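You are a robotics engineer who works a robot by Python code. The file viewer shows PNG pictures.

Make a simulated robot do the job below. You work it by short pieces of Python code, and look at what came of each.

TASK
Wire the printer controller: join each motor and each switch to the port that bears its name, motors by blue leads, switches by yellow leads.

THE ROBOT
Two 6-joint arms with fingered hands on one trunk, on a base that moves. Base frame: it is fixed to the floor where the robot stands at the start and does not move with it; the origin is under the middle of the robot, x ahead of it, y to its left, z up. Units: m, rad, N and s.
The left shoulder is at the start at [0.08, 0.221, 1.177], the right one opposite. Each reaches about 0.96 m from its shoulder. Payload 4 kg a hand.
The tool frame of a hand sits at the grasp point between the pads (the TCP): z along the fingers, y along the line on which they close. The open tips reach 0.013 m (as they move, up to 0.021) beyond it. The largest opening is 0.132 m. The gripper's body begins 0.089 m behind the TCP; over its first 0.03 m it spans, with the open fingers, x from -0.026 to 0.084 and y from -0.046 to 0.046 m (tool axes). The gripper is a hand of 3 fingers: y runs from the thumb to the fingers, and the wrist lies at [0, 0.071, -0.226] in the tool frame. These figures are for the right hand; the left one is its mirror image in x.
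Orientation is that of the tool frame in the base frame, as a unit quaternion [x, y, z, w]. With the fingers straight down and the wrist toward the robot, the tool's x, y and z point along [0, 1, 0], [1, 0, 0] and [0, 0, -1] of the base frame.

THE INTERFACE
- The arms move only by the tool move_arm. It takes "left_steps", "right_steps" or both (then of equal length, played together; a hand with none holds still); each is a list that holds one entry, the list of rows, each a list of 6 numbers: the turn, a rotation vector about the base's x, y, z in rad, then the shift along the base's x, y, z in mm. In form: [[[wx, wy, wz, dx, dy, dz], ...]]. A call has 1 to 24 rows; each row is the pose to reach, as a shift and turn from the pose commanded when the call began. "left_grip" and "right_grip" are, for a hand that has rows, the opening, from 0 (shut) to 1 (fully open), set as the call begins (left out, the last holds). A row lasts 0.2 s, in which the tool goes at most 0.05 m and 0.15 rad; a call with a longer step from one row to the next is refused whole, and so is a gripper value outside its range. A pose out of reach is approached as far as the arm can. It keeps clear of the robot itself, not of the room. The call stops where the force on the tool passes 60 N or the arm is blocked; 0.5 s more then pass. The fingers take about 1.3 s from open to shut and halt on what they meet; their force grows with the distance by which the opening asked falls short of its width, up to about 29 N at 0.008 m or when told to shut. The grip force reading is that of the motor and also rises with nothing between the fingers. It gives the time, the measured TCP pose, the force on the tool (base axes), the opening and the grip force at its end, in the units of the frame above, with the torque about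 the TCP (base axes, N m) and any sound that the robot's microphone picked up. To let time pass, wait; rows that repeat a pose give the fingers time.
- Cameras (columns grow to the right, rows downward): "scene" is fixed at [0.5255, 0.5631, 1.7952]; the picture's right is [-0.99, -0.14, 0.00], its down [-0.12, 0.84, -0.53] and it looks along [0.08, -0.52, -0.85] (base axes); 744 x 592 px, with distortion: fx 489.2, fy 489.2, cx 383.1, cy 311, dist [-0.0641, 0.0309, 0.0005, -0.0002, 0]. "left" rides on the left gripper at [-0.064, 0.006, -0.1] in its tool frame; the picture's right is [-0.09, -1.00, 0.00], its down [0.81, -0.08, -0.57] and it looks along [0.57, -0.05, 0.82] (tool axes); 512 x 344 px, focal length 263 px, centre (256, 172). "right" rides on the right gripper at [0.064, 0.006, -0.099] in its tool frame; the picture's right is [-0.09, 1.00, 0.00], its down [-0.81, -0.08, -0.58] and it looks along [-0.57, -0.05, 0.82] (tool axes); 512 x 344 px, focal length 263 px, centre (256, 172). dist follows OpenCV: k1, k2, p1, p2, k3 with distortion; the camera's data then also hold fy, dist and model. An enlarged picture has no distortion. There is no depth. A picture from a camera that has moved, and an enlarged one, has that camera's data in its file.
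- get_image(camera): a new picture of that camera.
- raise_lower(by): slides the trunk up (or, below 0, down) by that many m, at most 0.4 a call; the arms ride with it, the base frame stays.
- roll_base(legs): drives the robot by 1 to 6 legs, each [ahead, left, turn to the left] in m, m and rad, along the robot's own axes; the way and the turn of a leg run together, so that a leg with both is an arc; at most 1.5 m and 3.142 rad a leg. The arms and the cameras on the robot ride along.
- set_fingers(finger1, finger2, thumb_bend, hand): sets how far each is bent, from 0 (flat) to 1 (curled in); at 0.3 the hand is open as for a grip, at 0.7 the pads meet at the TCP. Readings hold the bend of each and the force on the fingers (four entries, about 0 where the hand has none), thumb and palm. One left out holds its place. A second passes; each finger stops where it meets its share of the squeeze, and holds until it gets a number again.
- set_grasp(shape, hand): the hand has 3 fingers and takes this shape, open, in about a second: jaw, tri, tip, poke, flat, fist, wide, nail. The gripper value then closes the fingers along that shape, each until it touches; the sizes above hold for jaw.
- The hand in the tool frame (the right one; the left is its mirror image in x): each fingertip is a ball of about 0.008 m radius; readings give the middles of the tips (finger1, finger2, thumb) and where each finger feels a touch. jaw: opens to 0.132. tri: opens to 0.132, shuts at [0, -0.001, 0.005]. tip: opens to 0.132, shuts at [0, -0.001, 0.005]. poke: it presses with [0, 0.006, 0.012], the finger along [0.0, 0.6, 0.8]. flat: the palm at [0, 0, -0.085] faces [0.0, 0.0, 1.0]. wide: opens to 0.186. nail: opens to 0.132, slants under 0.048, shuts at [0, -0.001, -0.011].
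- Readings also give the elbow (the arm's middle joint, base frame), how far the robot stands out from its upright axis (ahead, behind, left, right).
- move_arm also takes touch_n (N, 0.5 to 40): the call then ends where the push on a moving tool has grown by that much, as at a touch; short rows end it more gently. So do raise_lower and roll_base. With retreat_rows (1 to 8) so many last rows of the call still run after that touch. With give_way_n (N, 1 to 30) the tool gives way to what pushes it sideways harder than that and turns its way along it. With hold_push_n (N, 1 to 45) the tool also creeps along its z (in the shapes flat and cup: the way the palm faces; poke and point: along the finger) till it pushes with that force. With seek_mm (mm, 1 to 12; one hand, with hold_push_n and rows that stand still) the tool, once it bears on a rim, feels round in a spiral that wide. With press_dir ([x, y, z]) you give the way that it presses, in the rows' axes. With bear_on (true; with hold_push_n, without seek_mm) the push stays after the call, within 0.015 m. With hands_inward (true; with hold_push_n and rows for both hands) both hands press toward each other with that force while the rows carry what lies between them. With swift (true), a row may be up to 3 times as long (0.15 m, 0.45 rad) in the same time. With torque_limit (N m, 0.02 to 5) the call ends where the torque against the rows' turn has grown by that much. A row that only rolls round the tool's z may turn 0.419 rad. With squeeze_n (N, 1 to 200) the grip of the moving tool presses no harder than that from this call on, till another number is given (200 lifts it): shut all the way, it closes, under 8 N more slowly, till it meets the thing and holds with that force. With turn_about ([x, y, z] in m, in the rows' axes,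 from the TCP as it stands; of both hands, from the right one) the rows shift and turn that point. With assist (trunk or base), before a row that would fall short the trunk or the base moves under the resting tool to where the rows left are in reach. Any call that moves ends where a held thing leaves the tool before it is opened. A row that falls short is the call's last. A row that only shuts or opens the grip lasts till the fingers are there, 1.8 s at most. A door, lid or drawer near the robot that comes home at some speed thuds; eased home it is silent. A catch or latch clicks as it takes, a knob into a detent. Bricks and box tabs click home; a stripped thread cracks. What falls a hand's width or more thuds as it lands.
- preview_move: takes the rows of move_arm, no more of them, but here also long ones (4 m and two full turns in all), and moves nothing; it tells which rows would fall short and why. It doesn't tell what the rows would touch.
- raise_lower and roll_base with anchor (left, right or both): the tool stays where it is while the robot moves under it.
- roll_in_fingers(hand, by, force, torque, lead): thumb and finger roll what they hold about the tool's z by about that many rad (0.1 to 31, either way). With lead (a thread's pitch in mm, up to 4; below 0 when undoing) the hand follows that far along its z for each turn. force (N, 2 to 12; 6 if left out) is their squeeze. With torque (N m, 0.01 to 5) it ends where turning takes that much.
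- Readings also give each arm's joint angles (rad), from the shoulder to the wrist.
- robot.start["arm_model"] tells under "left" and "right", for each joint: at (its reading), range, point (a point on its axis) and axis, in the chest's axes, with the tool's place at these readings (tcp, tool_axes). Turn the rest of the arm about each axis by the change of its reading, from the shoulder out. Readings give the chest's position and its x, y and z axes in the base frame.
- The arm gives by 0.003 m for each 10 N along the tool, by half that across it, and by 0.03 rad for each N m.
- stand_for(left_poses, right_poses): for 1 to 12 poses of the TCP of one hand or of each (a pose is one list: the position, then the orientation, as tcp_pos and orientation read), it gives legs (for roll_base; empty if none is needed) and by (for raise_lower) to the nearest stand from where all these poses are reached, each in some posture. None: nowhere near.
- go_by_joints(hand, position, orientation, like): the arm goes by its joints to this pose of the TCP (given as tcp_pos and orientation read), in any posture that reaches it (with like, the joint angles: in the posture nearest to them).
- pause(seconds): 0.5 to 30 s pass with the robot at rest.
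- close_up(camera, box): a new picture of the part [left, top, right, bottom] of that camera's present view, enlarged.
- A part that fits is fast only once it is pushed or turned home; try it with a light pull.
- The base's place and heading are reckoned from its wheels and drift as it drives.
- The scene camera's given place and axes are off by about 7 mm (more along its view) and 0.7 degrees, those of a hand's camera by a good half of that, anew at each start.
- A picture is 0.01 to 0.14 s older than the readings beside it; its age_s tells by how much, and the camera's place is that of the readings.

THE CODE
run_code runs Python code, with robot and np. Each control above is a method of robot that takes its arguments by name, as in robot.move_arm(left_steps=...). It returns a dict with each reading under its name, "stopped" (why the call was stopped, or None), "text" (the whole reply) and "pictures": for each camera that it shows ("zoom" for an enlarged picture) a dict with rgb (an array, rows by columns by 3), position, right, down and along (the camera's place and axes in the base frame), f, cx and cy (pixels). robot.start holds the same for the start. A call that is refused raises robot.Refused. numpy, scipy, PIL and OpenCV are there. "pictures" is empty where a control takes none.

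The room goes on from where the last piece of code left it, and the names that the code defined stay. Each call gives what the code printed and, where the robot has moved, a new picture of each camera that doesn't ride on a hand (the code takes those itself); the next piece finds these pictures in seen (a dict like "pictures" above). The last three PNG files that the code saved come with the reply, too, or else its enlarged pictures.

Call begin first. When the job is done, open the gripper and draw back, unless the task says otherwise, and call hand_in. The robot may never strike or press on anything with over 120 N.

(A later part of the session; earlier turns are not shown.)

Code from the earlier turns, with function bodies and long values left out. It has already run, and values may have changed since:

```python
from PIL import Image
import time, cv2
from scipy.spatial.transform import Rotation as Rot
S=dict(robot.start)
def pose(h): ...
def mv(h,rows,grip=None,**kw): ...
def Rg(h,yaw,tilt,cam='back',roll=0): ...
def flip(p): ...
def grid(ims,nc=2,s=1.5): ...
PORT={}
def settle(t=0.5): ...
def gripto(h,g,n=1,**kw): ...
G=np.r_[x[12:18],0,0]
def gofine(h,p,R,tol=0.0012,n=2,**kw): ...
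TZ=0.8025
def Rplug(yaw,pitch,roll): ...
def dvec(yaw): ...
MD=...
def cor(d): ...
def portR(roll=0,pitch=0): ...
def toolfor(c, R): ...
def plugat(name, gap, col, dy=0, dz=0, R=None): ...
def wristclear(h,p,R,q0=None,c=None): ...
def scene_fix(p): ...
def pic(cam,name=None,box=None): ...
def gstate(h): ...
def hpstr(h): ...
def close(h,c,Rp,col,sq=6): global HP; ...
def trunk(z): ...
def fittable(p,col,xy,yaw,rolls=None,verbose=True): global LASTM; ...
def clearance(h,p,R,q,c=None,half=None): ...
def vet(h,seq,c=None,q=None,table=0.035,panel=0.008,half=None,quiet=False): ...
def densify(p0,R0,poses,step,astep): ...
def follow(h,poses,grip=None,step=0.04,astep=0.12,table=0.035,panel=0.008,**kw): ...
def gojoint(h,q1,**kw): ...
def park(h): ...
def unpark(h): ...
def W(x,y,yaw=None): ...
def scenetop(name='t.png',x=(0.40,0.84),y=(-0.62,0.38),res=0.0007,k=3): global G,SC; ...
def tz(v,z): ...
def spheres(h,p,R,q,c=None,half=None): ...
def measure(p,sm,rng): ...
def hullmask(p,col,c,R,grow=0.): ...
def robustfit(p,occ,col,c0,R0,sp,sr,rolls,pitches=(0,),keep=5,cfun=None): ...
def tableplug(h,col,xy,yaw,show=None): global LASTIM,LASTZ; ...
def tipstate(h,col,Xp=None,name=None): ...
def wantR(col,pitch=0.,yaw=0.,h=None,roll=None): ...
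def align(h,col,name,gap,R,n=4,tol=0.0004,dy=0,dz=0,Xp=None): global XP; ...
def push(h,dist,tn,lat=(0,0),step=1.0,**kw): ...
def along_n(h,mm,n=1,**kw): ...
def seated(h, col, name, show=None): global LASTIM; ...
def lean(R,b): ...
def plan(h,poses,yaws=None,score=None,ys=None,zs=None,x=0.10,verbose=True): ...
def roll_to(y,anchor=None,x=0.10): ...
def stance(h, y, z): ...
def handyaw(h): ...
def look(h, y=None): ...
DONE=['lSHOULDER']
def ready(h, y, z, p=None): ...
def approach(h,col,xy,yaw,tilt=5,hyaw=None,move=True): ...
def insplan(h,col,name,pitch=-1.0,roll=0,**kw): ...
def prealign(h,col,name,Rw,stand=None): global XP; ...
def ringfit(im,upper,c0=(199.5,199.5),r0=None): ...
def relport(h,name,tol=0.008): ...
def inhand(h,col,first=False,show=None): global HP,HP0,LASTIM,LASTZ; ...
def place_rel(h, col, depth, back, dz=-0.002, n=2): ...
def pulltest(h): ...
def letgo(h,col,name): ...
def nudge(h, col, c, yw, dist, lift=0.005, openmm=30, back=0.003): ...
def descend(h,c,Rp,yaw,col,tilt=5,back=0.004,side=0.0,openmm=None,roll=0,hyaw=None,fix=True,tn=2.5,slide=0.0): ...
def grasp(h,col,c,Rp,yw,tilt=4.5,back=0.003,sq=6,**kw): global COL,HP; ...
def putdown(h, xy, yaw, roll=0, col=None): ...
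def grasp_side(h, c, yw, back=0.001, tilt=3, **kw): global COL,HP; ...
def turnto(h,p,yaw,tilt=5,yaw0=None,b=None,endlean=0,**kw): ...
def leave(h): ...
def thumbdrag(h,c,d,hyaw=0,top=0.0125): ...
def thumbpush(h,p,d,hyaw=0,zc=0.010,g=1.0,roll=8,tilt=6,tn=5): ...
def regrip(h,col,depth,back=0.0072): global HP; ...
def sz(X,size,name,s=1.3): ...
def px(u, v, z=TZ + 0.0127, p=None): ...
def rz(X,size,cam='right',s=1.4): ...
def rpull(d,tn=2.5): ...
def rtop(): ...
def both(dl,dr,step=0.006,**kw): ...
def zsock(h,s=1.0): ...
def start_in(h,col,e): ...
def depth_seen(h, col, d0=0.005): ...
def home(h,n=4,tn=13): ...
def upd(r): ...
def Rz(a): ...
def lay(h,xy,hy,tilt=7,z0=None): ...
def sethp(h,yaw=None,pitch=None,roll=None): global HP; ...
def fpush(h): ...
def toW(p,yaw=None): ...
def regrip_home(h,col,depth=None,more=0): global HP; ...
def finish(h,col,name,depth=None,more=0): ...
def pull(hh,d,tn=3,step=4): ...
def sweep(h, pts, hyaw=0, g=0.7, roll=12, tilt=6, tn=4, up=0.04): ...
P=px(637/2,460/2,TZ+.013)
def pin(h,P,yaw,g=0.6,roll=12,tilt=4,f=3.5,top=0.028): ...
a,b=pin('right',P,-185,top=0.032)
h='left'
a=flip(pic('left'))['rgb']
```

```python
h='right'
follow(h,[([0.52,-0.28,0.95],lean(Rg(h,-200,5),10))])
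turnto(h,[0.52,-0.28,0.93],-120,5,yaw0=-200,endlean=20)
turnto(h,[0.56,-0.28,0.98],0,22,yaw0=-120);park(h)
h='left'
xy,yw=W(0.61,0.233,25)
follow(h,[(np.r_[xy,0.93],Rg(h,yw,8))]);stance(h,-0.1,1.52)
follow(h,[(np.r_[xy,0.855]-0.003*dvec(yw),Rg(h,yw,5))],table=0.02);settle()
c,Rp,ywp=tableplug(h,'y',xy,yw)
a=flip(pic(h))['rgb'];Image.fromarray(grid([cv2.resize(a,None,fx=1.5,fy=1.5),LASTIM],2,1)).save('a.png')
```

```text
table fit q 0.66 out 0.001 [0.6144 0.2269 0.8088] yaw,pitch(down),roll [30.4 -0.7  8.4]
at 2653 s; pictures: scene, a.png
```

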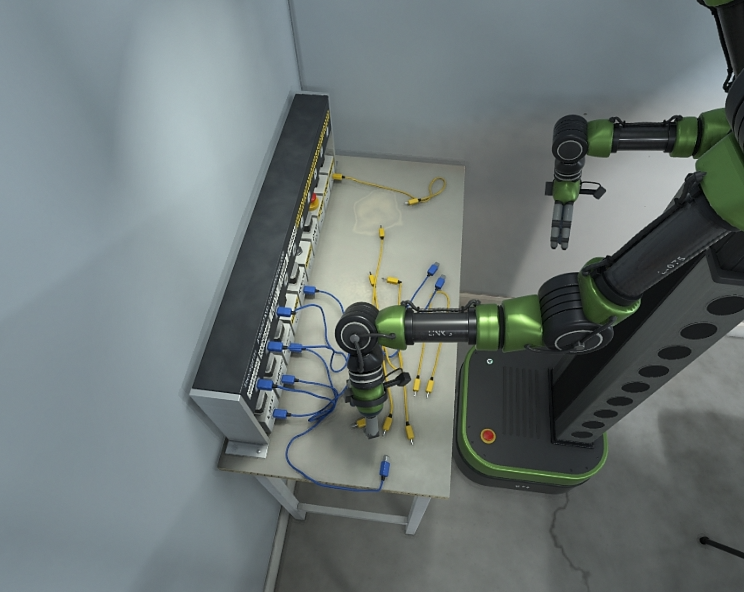

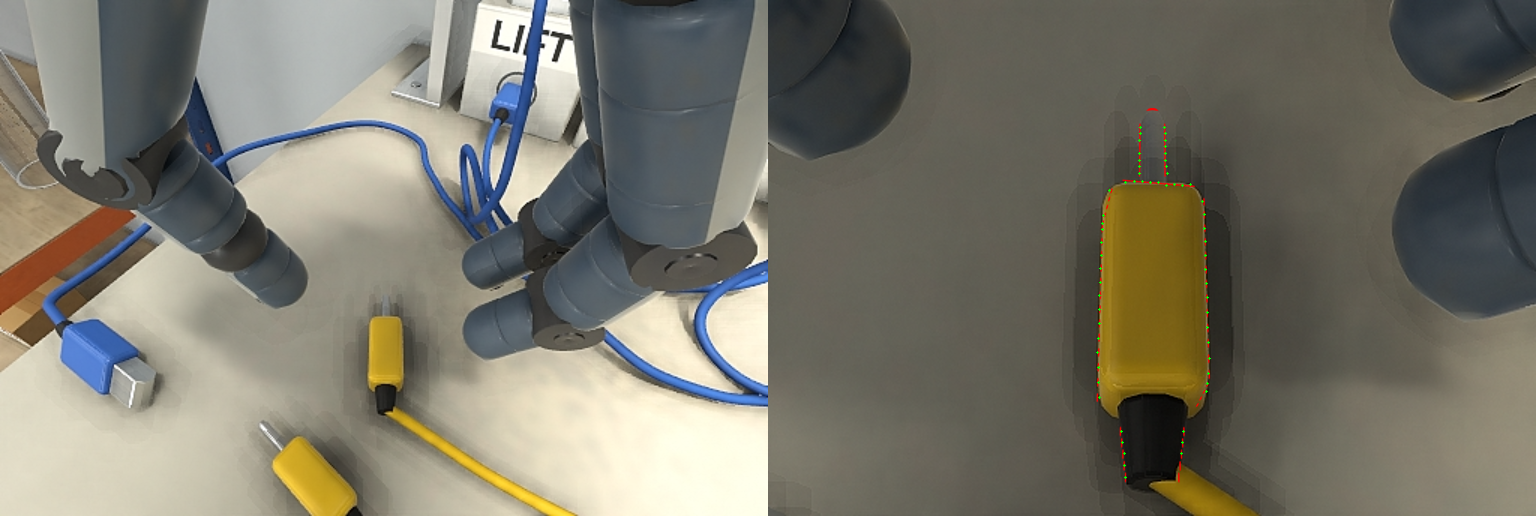

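```python
print(MD)
grasp(h,'y',c,Rplug(np.radians(ywp),0,0),ywp,back=0.0035,tilt=5)
Rw,y,z=insplan(h,'y','lHOME',pitch=2.5,roll=0)
```

```text
{'b': {'L': 0.0275, 'W': 0.0163, 'H': 0.0127, 'r': 0.0024, 't': 0.027, 'w': 0.012, 'h': 0.008, 'ch': 0.002, 'b0': 0.0043, 'b1': 0.0031, 'bl': 0.023}, 'y': {'L': 0.027, 'W': 0.012, 'H': 0.012, 'r': 0.0017, 't': 0.0276, 'w': 0.0034, 'h': 0.0035, 'ch': 0.002, 'b0': 0.0041, 'b1': 0.0029, 'bl': 0.023}}
down: err [-0.3  0.2] z-TZ 13.0 F [0.35, -0.22, 1.26] [0.1, 0.0, 0.0, 0.1, 0.1, 0.0] touched
t 2670.4 w 0.0101 ff [2.8, 2.7, 0.0, 0.0, 5.4, 0.1] tips [[-0.0124, 0.013, 0.0055], [0.0119, 0.0128, 0.0046], [0.0007, -0.0132, 0.004]] touch [[-0.01, 0.0072, 0.0054], [0.0109, 0.0073, 0.0049], [-0.0006, -0.0054, 0.0035]]
q 0.66 out 0.000 in hand: fwd,left,up [ 1.5 -1.2 -7.1] yaw 1.3 pitch(down) 4.4 roll -5.4
stance y -0.21 z 1.42 margin 0.33 [-0.13  0.63  0.    0.79 -0.71 -1.45 -1.31]
{'e': np.float64(0.0), 'm': np.float64(0.49), 'wrist': np.float64(0.0059), 'wz': np.float64(1.056), 'palm': np.float64(0.0089), 'q': array([-0.13,  0.63,  0.  ,  0.79, -0.71, -1.45, -1.31])}
at 2670 s; pictures: scene, a.png
```

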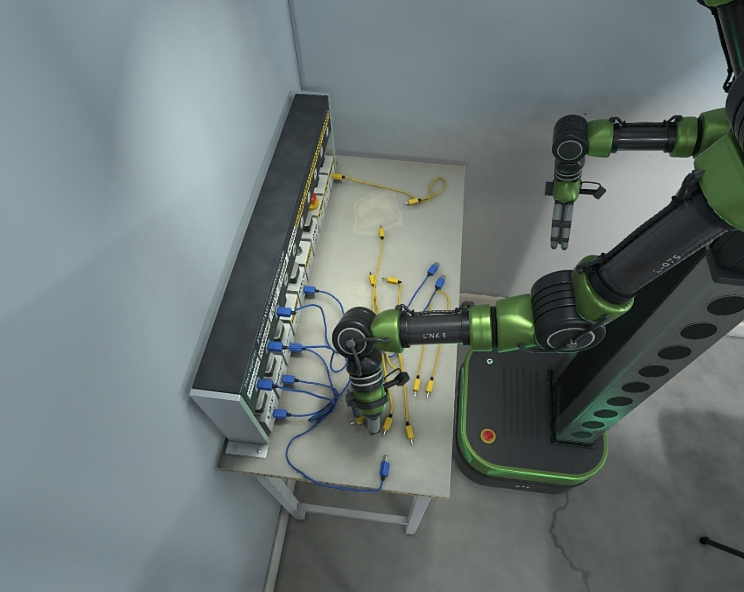

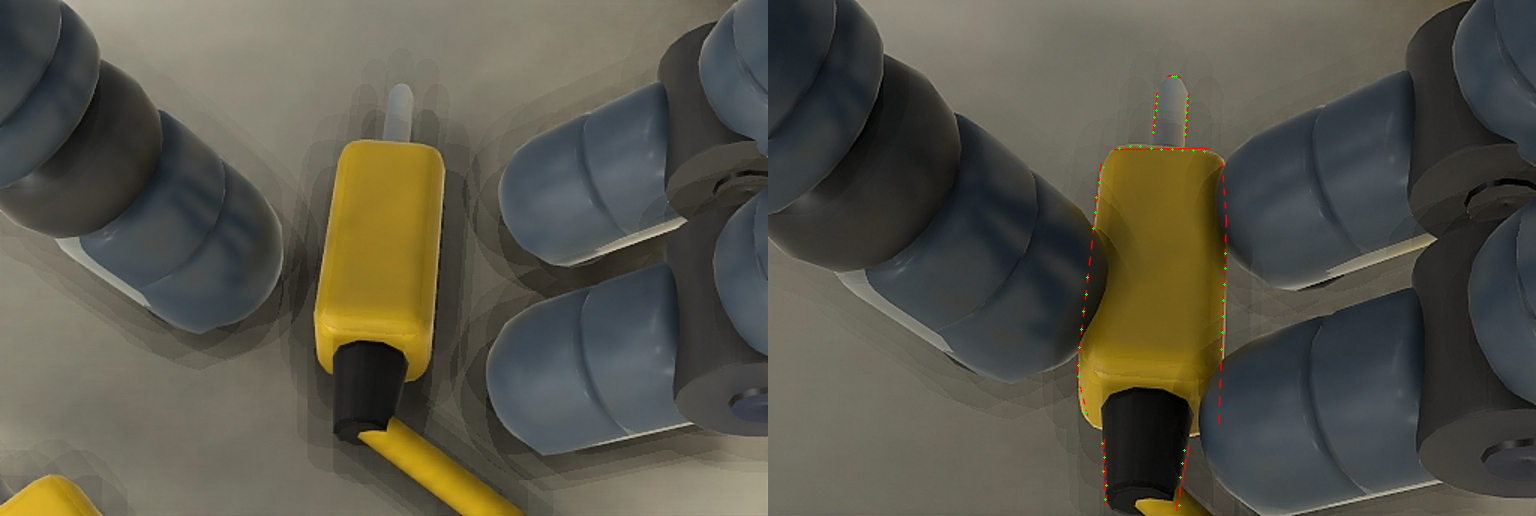

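```python
follow(h,[([0.65,0.215,0.838],Rg(h,30,5)),([0.655,0.16,0.90],Rg(h,20,8)),([0.67,0.07,0.955],Rg(h,5,12)),([0.705,-0.015,0.94],Rg(h,-5,10))],table=0.012,step=0.012,touch_n=3);settle()
stance(h,-0.21,1.45)
follow(h,[([0.725,-0.02,0.885],Rg(h,0,7))],table=0.012,step=0.012,touch_n=3)
stance(h,-0.21,1.42);gstate(h)
a=flip(pic(h))['rgb'];Image.fromarray(cv2.resize(a,None,fx=1.8,fy=1.8)).save('a.png');sz([0.66,0.03,0.82],0.28,'b.png',s=1.3);
```

```text
t 2694.8 w 0.0103 ff [2.8, 2.9, 0.0, 0.0, 5.8, 0.0] tips [[-0.0124, 0.013, 0.0055], [0.0116, 0.0121, 0.0044], [0.0, -0.0135, 0.0042]] touch [[-0.0088, 0.0072, 0.0046], [0.0117, 0.0063, 0.0049], [0.0003, -0.0059, 0.0043]]
at 2695 s; pictures: scene, a.png, b.png
```

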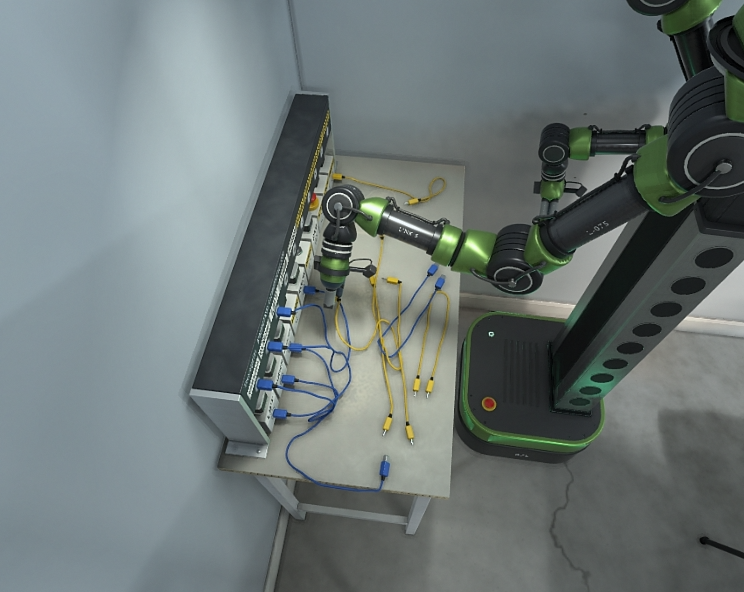

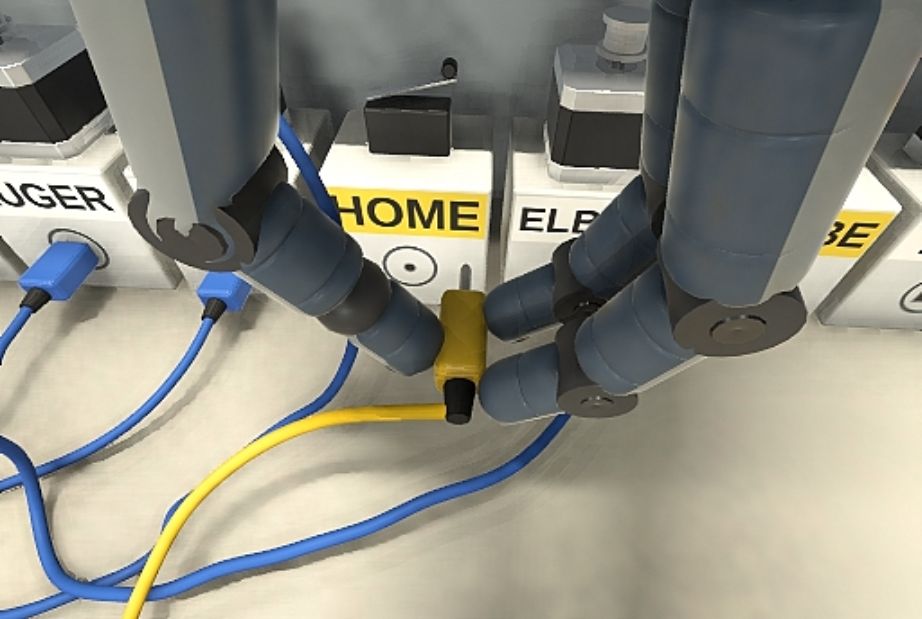

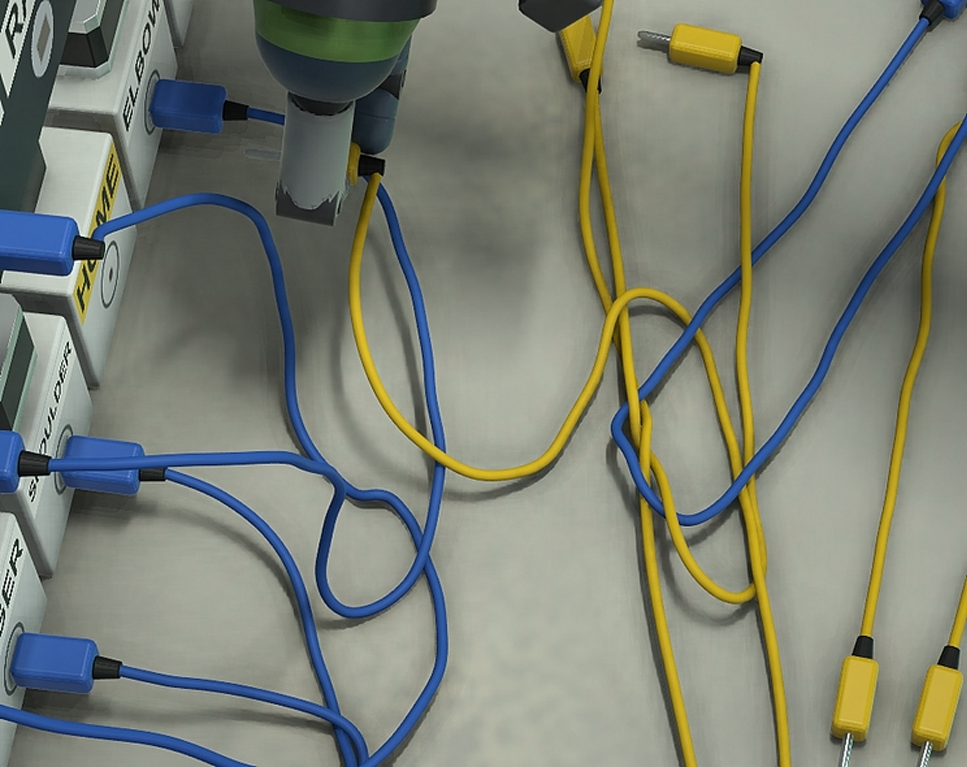

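```python
def prealign(h,col,name,Rw,stand=None,via=None):
    global XP
    for g,dy,dz in (via or [(0.05,0,0.03 if name[0]=='l' else 0.01)]):
        p1,R1=toolfor(*plugat(name,g,col,dy=dy,dz=dz,R=Rw));follow(h,[(p1,R1)],table=0.008,panel=0.003,step=0.012,astep=0.08);settle()
        if g==(via or [(0.05,)])[0][0]:
            if stand: stance(h,*stand);stand=None
            look(h);inhand(h,col)
            Rw=Rplug(G[2],*[-1,1]*Rot.from_matrix(Rw).as_euler('ZYX')[1:])
    p1,R1=toolfor(*plugat(name,0.016,col,R=Rw));follow(h,[(p1,R1)],table=0.008,panel=0.003,step=0.01,astep=0.06);settle()
    inhand(h,col);align(h,col,name,0.011,Rw,n=1,Xp=PORT[name].copy());inhand(h,col)
    e=align(h,col,name,0.011,Rw,n=2,tol=0.0006,Xp=XP)
    return e,Rw
Rw=wantR('y',pitch=2.5,h=h,roll=0)
e,Rw=prealign(h,'y','lHOME',Rw,via=[(0.045,-0.022,0.035),(0.02,-0.018,0.025),(0.018,0.0,0.015)])
a=flip(pic(h))['rgb'];Image.fromarray(grid([cv2.resize(a,None,fx=1.4,fy=1.4),zsock(h,1.4)],2,1)).save('a.png')
```

```text
loc 1 ports; d [ 0.0011  0.0006 -0.0002  0.0001  0.     -0.     -0.    ] med res mm 0.0
q 0.68 out 0.000 in hand: fwd,left,up [ 2.1 -0.7 -7.2] yaw 2.5 pitch(down) 4.7 roll 3.9
q 0.66 out 0.000 in hand: fwd,left,up [ 2.3 -0.5 -7.2] yaw 2.5 pitch(down) 4.9 roll 9.3
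  seen [0.1 1.  0.2] tip rel [-14.5   1.3   0.5] ypr [ 0.4 -2.4 -0.1]
  seen [-0.1  1.1  0.8] tip rel [-11.2  -0.4   0.9] ypr [-0.2 -2.9 -5.1]
q 0.67 out 0.001 in hand: fwd,left,up [ 1.7 -0.6 -7. ] yaw 2.5 pitch(down) 4.0 roll 9.3
  seen [-0.1  1.1  0.8] tip rel [-11.8  -0.3   1.4] ypr [-0.  -3.8 -5.1]
  seen [0.4 1.4 1.6] tip rel [-11.   -0.5  -0.4] ypr [ 0.1 -2.4 -5.8]
at 2704 s; pictures: scene, a.png
```

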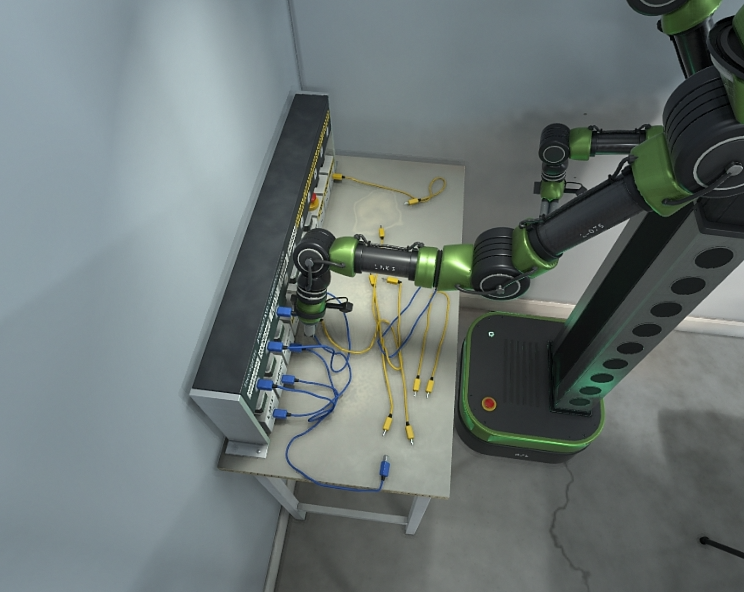

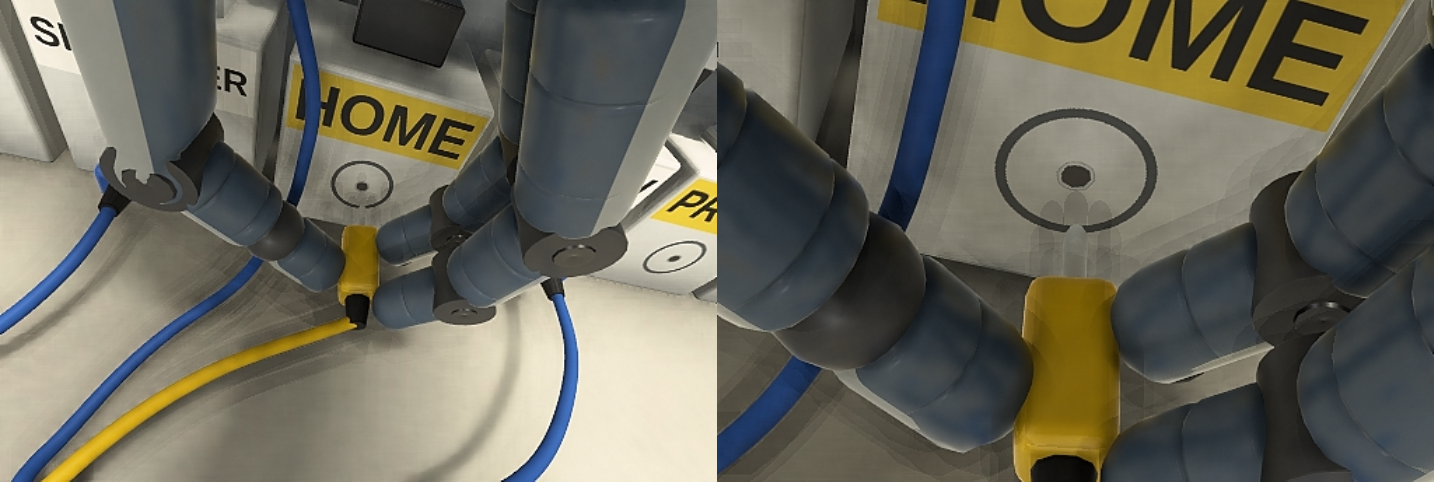

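```python
print(S['left_mean force'])
Rw=wantR('y',pitch=2.5,h=h,roll=1)
p1,R1=toolfor(XP+portR()@[-0.013,0,0]-Rw[:,0]*MD['y']['t'],Rw);follow(h,[(p1,R1)],table=0.008,panel=0.003,step=0.01,astep=0.05);settle()
inhand(h,'y');Rw=wantR('y',pitch=2.5,h=h,roll=1)
e=align(h,'y','lHOME',0.011,Rw,n=3,tol=0.0006,Xp=XP);a=zsock(h,1.4)
if np.abs(e[1:]).max()<0.0012: e=start_in(h,'y',e)
Image.fromarray(grid([a,zsock(h,1.4)],2,1)).save('a.png');print(wristclear(h,*pose(h),np.array(S[h+'_joint angles'])))
```

```text
[-0.08, -0.15, 0.01]
q 0.73 out 0.000 in hand: fwd,left,up [ 1.9 -0.5 -7. ] yaw 2.8 pitch(down) 3.7 roll 10.0
  seen [0.3 1.1 0.9] tip rel [-11.8  -0.2   1.4] ypr [ 0.8 -2.8 10.8]
  seen [-0.1  1.5  1.8] tip rel [-11.4   0.6   0.2] ypr [-0.1 -2.1 11.2]
  seen [-0.2  1.8  1.1] tip rel [-11.1  -0.7  -0.4] ypr [-0.1 -2.7 10.8]
  seen [-0.4  0.8  0.1] tip rel [-11.6   0.1  -0.1] ypr [-0.1 -2.8 10.8]
push stop [] tip [ 3.3 -0.   1.3] F [-0.5, 0.25, 0.37] ff [2.1, 2.0, 0.0, 0.0, 4.1, 0.1] w 0.0091 touch [[-0.009, 0.0078, 0.0048], [0.0099, 0.006, 0.0056], [0.0, -0.0051, 0.0039]]
push stop [] tip [ 5.9 -0.1  0.6] F [-3.44, 0.37, 1.92] ff [5.0, 4.7, 0.1, 0.0, 10.1, 0.0] w 0.0096 touch [[-0.0091, 0.0083, 0.0047], [0.0108, 0.0069, 0.0044], [0.0005, -0.0068, 0.004]]
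{'e': np.float64(0.0002), 'm': np.float64(0.54), 'wrist': np.float64(0.0046), 'wz': np.float64(1.056), 'palm': np.float64(0.0072), 'q': array([-0.13,  0.6 ,  0.  ,  0.84, -0.73, -1.47, -1.34])}
at 2718 s; pictures: scene, a.png
```

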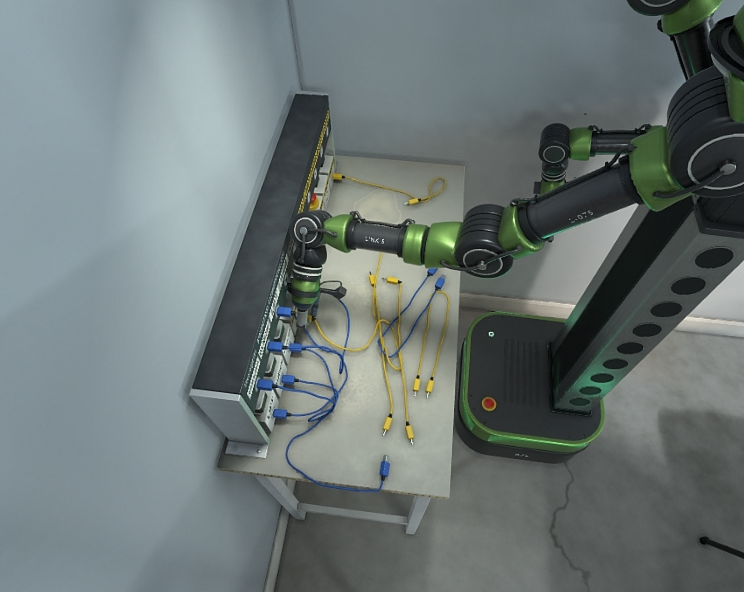

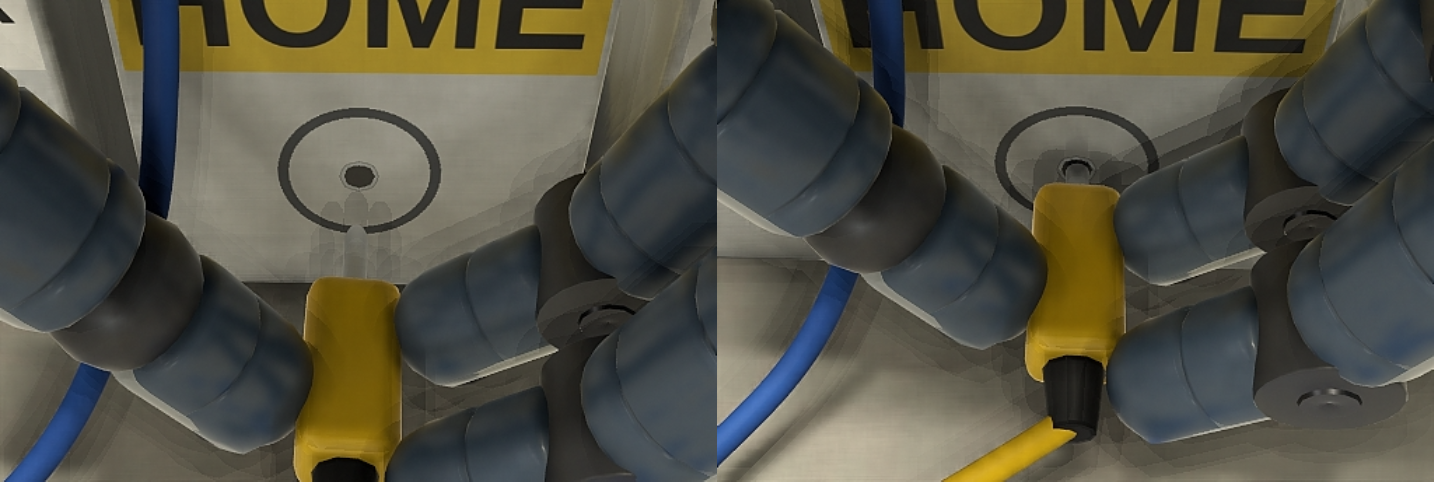

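```python
print(finish(h,'y','lHOME',more=1.0),DONE)
```

```text
depth after opening 6 0.008
t 2726.2 w 0.0084 ff [6.5, 7.2, 0.1, 0.1, 14.9, 0.0] tips [[-0.0125, 0.0091, 0.0052], [0.0114, 0.0112, 0.0046], [-0.0002, -0.013, 0.003]] touch [[-0.0108, 0.0037, 0.004], [0.0108, 0.0064, 0.0041], [0.0, -0.0058, 0.004]]
push stop [] tip [10.   1.3 -1.5] F [-4.96, 0.17, 0.83] ff [6.9, 8.0, 0.0, 0.1, 15.1, 0.0] w 0.0085 touch [[-0.0113, 0.0034, 0.004], [0.0113, 0.0065, 0.005], [0.0, -0.0065, 0.0038]]
push full [] tip [12.5 -0.3 -2.1] F [-11.07, 0.83, 1.45] ff [7.2, 7.3, 0.0, 0.0, 15.9, 0.1] w 0.0085 touch [[-0.0115, 0.0038, 0.0043], [0.011, 0.0058, 0.0057], [0.0003, -0.007, 0.0037]]
  SOUND (2736.8, 'heard: snap')
push stop ['heard: snap'] tip [14.2  0.3 -1.8] F [-5.85, 0.65, 2.08] ff [6.4, 7.6, 0.1, 0.0, 15.7, 0.0] w 0.0084 touch [[-0.0111, 0.0041, 0.0042], [0.011, 0.0063, 0.0043], [-0.0001, -0.0055, 0.0037]]
snap True (np.int64(6), 0.0135)
pull [-3.6, -1.6, 2.2]
True ['lSHOULDER', 'lEMPTY', 'lAUGER', 'lLIFT', 'uLIFT', 'uSHOULDER', 'uELBOW', 'lELBOW', 'lHOME']
at 2746 s; pictures: scene, a.png
```

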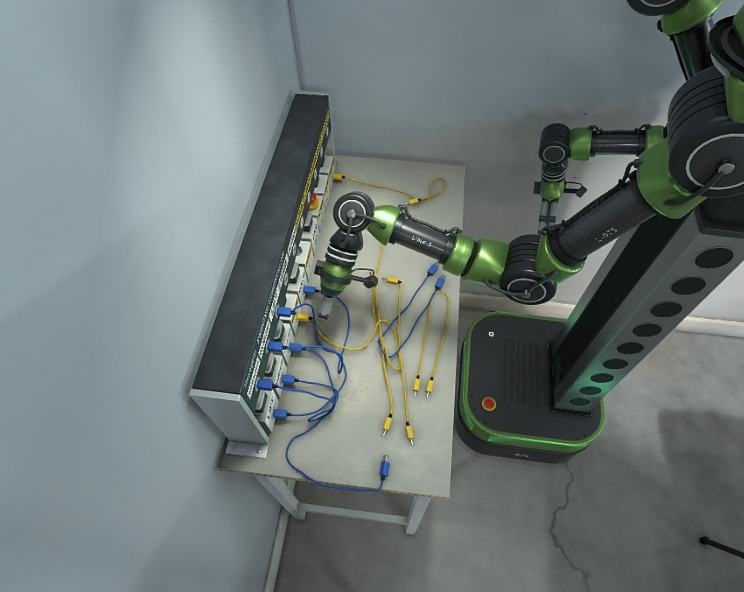

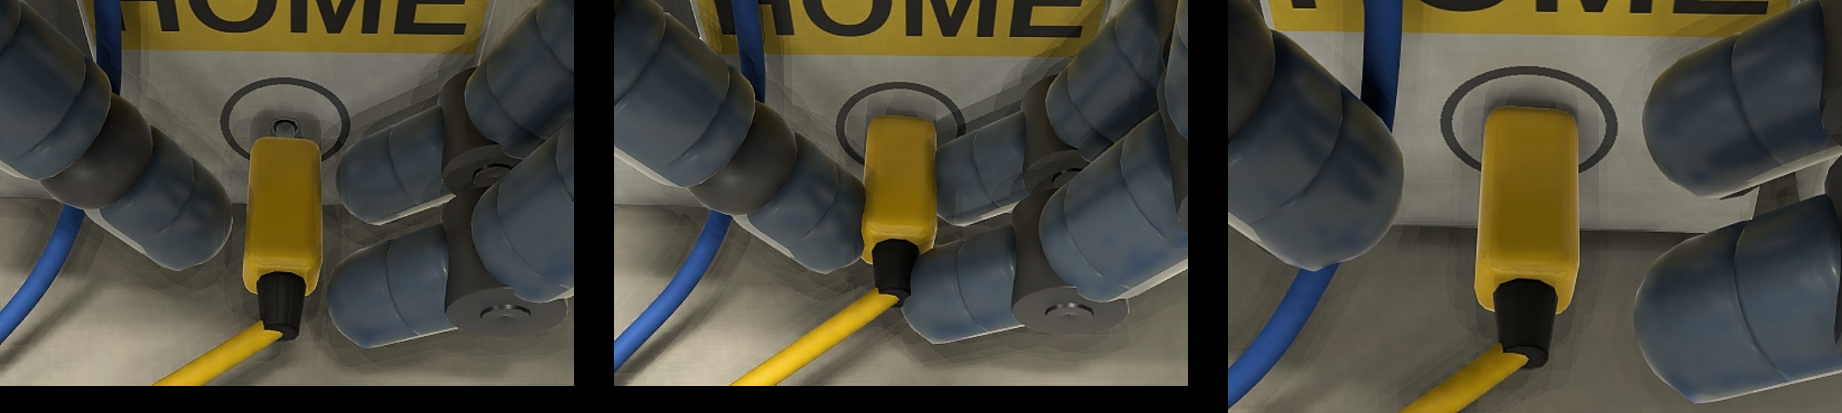

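```python
follow(h,[([0.69,-0.02,0.92],Rg(h,0,18))],table=0.02,panel=0.002)
stance(h,-0.21,1.46)
xy,yw=W(0.596,-0.136,-3)
follow(h,[(np.r_[xy,0.90],Rg(h,yw,8)),(np.r_[xy,0.855]-0.003*dvec(yw),Rg(h,yw,5))],table=0.02);settle()
c,Rp,ywp=tableplug(h,'y',xy,yw)
a=flip(pic(h))['rgb'];Image.fromarray(grid([cv2.resize(a,None,fx=1.5,fy=1.5),LASTIM],2,1)).save('a.png')
```

```text
table fit q 0.81 out 0.001 [ 0.6031 -0.1394  0.8088] yaw,pitch(down),roll [-6.2  0.7 -6.4]
at 2751 s; pictures: scene, a.png
```

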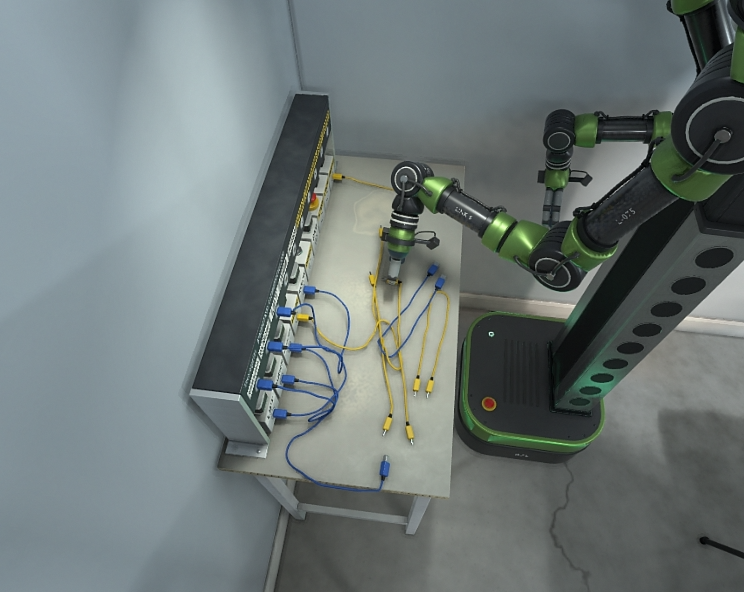

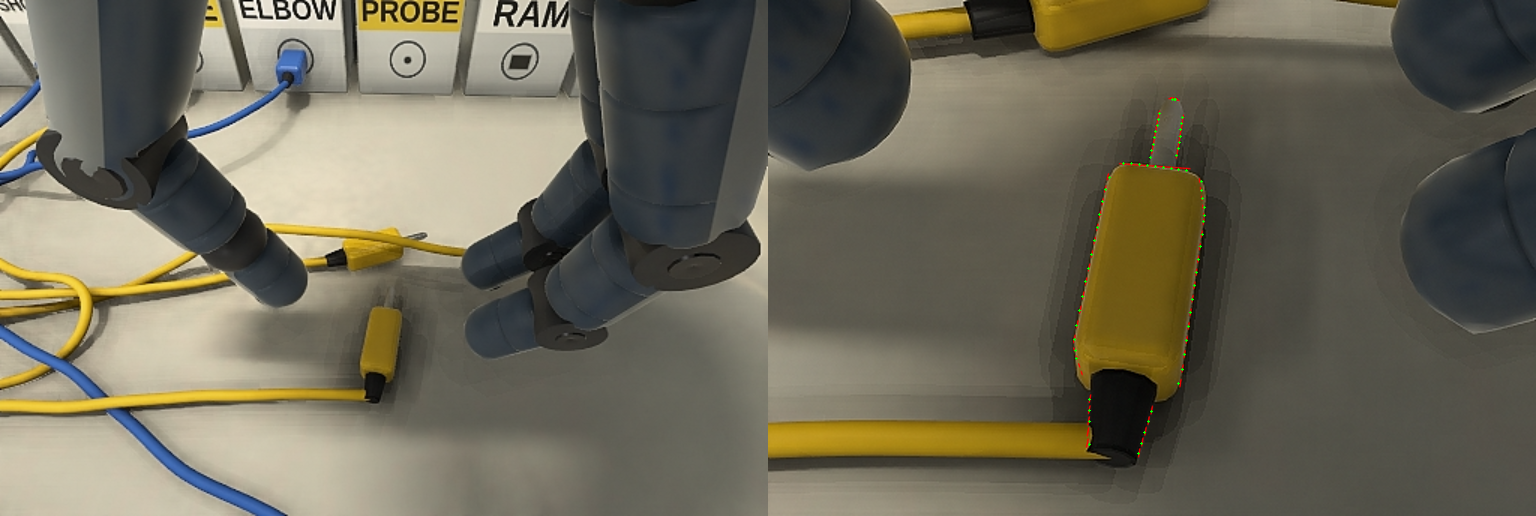

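```python
grasp(h,'y',c,Rplug(np.radians(ywp),0,0),ywp,back=0.0025)
follow(h,[([0.585,-0.205,0.835],Rg(h,-35,5))],table=0.01,step=0.006,astep=0.06,touch_n=2.5);settle();print(S['left_mean force'])
a=sz([0.60,-0.03,0.81],0.30,None,s=1.15)
follow(h,[([0.562,-0.255,0.835],Rg(h,-55,5))],table=0.01,step=0.006,astep=0.06,touch_n=2.5);settle();print(S['left_mean force'])
b=sz([0.60,-0.03,0.81],0.30,None,s=1.15);Image.fromarray(grid([a,b],2,1)).save('b.png')
```

```text
down: err [-2.   0.9] z-TZ 13.1 F [0.13, 0.16, 0.02] [0.1, 0.1, 0.0, 0.0, 0.0, 0.1] touched
t 2767.6 w 0.0104 ff [2.7, 3.0, 0.0, 0.0, 5.9, 0.0] tips [[-0.0127, 0.0129, 0.0052], [0.0125, 0.0125, 0.0052], [0.0001, -0.0133, 0.0047]] touch [[-0.0122, 0.0069, 0.0053], [0.0115, 0.0062, 0.0054], [0.0002, -0.0055, 0.0037]]
q 0.70 out 0.000 in hand: fwd,left,up [-1.2 -1.1 -6.4] yaw 1.0 pitch(down) 4.4 roll -4.2
[0.05, 0.51, -0.2]
[-0.25, 0.32, -0.24]
at 2775 s; pictures: scene, a.png, b.png
```

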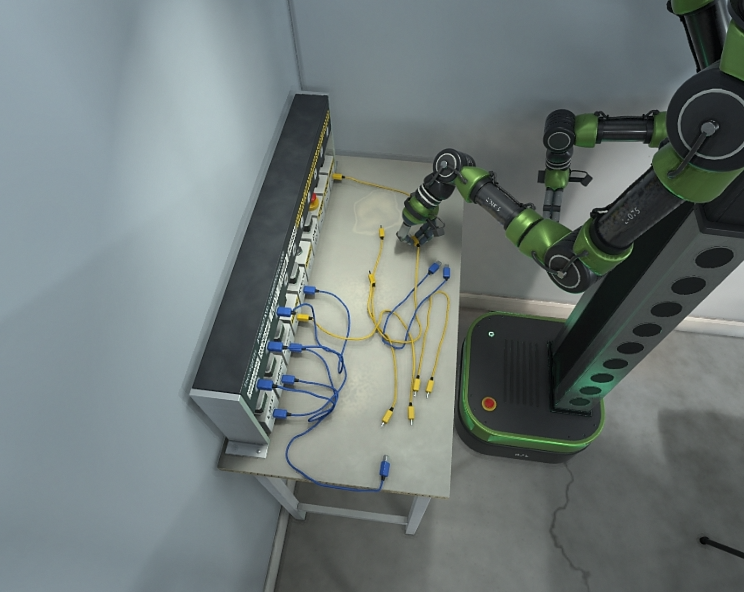

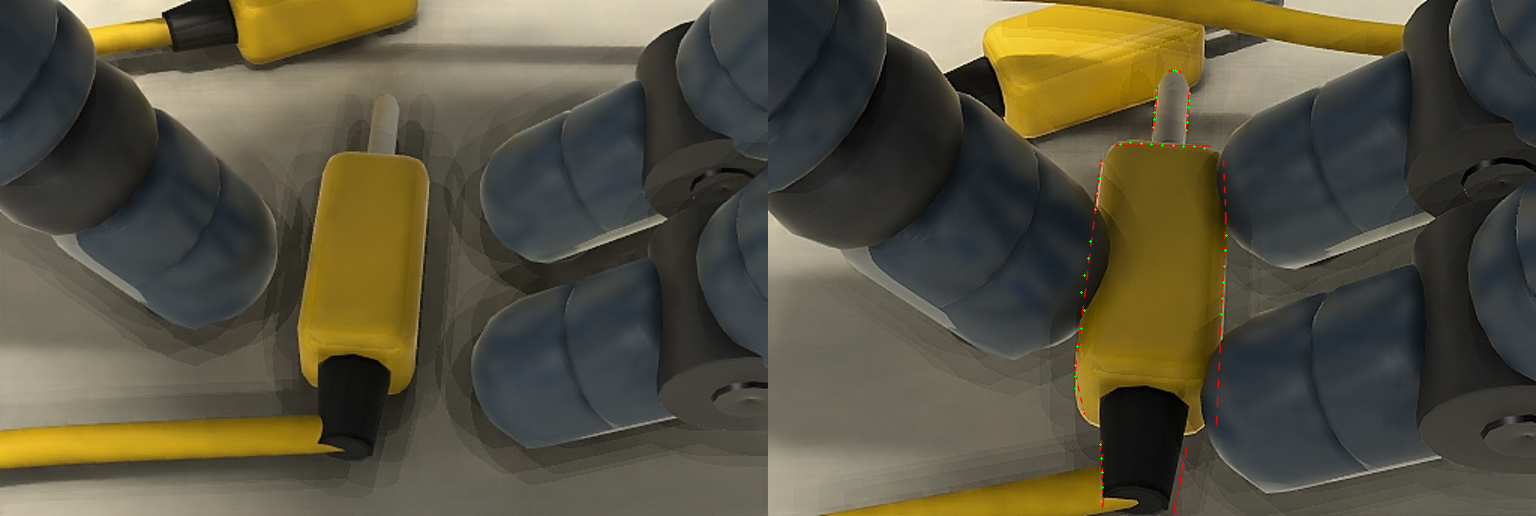

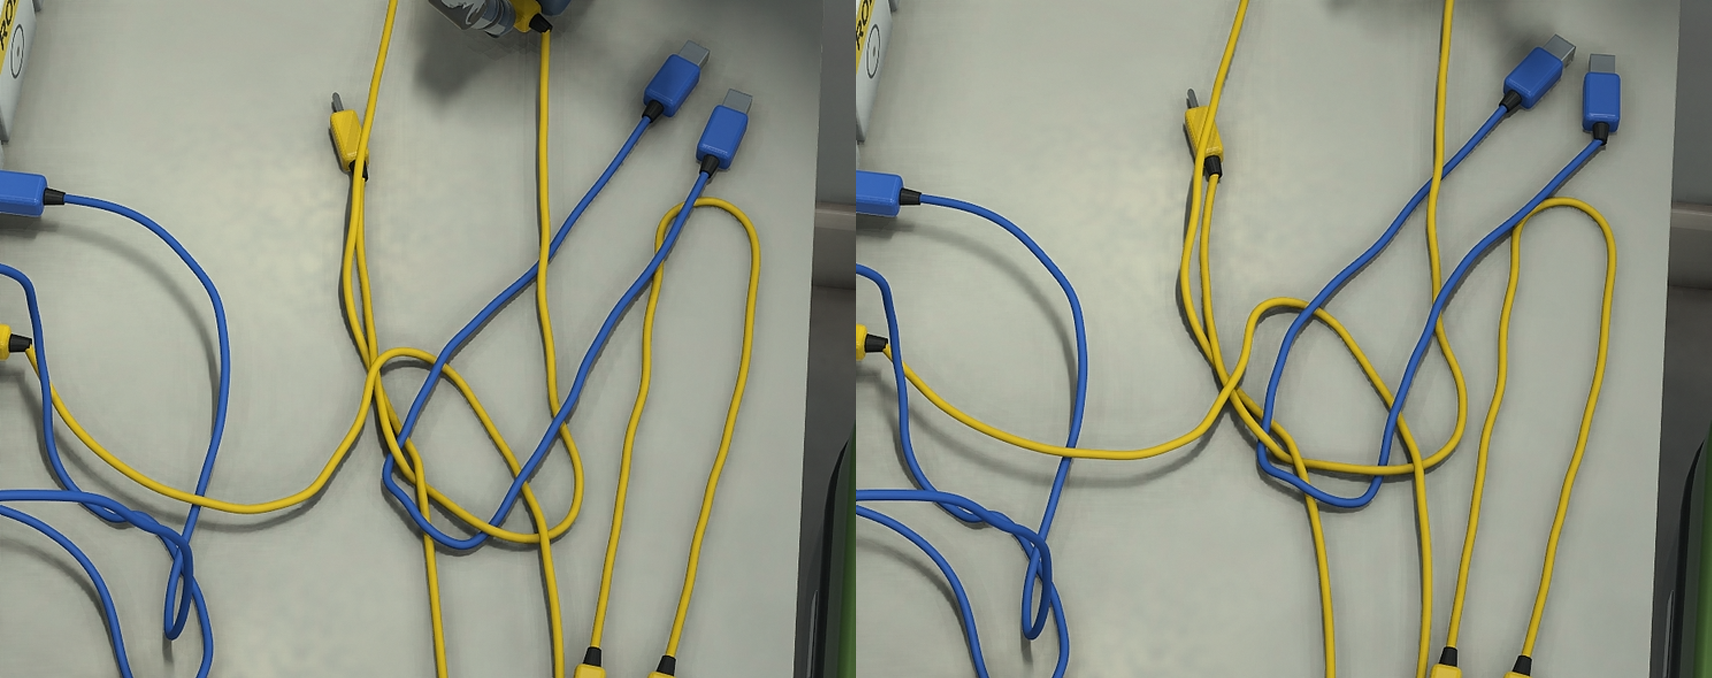

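```python
inhand(h,'y')
c,Rp,ywp=putdown(h,[0.55,-0.262],-70,col='y');PB2=toW(c,ywp);print(PB2)
xy,yw=W(0.643,-0.285,-85)
follow(h,[(np.r_[xy,0.865],Rg(h,yw,5)),(np.r_[xy,0.855]-0.003*dvec(yw),Rg(h,yw,5))],table=0.02);settle()
c,Rp,ywp=tableplug(h,'y',xy,yw)
a=flip(pic(h))['rgb'];Image.fromarray(grid([cv2.resize(a,None,fx=1.5,fy=1.5),LASTIM],2,1)).save('a.png');print(S['left_joint angles'])
```

```text
q 0.75 out 0.000 in hand: fwd,left,up [-1.  -0.7 -6.5] yaw 0.7 pitch(down) 5.4 roll -4.1
table fit q 0.81 out 0.000 [ 0.5495 -0.253   0.8083] yaw,pitch(down),roll [-89.    1.4  -2.5]
(array([ 0.5418, -0.2491]), np.float64(-89.09115073451149))
table fit q 0.76 out 0.000 [ 0.6496 -0.284   0.8093] yaw,pitch(down),roll [-78.    0.3   7.4]
[-0.627, 0.267, 0.0, 1.34, -0.445, -1.044, -2.272]
at 2788 s; pictures: scene, a.png
```

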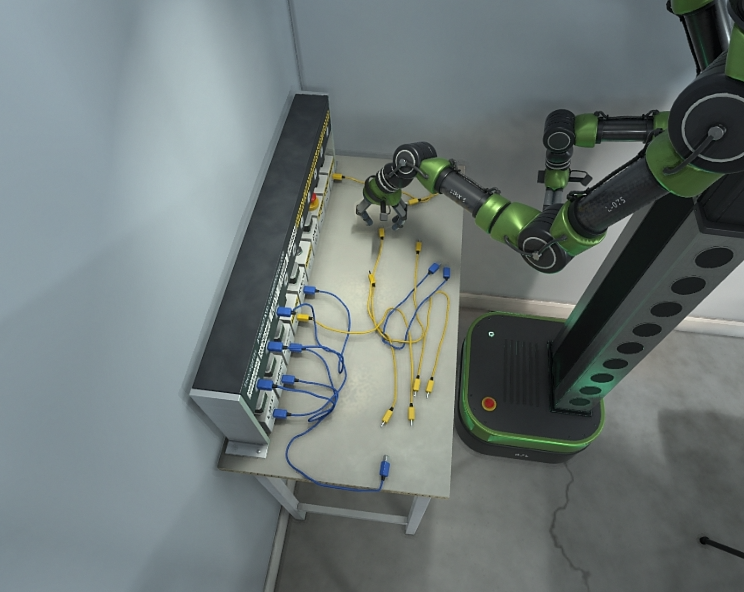

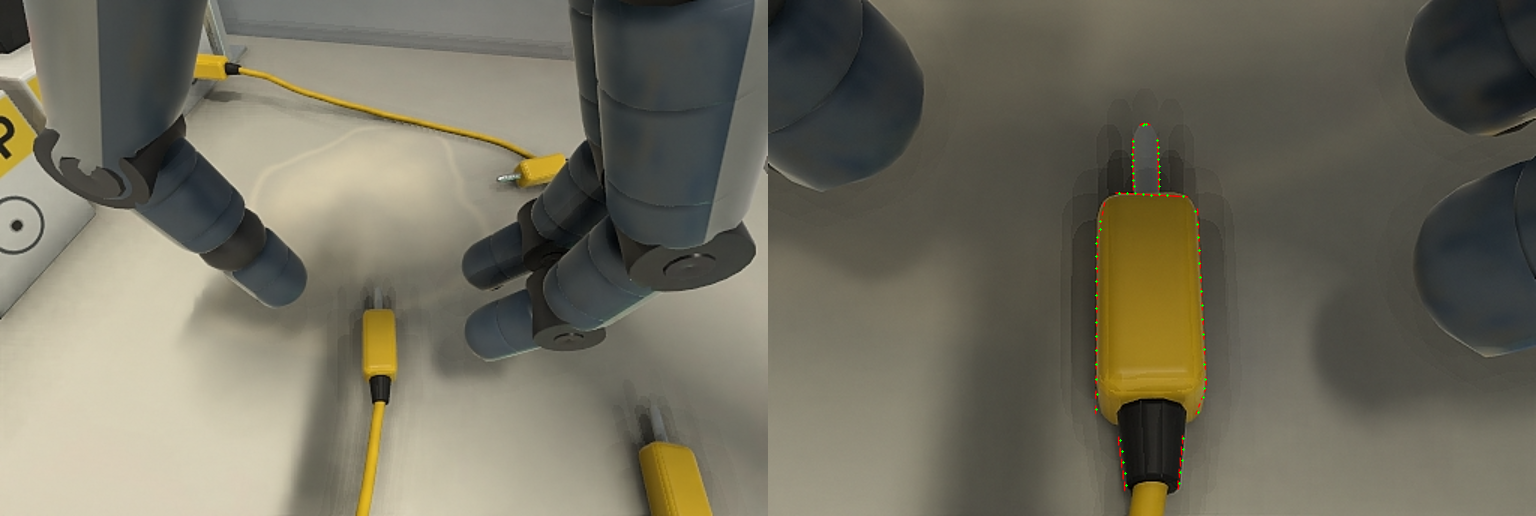

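```python
grasp(h,'y',c,Rplug(np.radians(ywp),0,0),ywp,back=0.003)
follow(h,[([0.64,-0.275,0.875],Rg(h,-85,8)),([0.56,-0.27,0.87],Rg(h,-108,8))],table=0.01,step=0.01,astep=0.08,touch_n=2.5);settle();print(S['left_mean force'],S['left_joint angles'])
sz([0.60,-0.10,0.81],0.30,'b.png',s=1.3);
```

```text
down: err [0.3 0.3] z-TZ 12.9 F [-0.54, -0.09, 2.25] [1.8, 0.0, 0.0, 0.0, 0.1, 0.1] touched
t 2802.5 w 0.0075 ff [2.1, 2.4, 0.0, 0.0, 4.8, 0.0] tips [[-0.0123, 0.0126, 0.006], [0.0117, 0.0136, 0.0054], [-0.0007, -0.0129, 0.0042]] touch [[-0.0075, 0.0077, 0.0063], [0.0108, 0.0068, 0.0054], [-0.0002, -0.006, 0.0053]]
q 0.68 out 0.000 in hand: fwd,left,up [ 2.4 -0.9 -6.6] yaw 2.6 pitch(down) 4.5 roll 6.5
[0.0, 0.08, -0.46] [-0.639, 0.019, 0.0, 1.696, -0.127, -1.014, -2.74]
at 2808 s; pictures: scene, a.png, b.png
```

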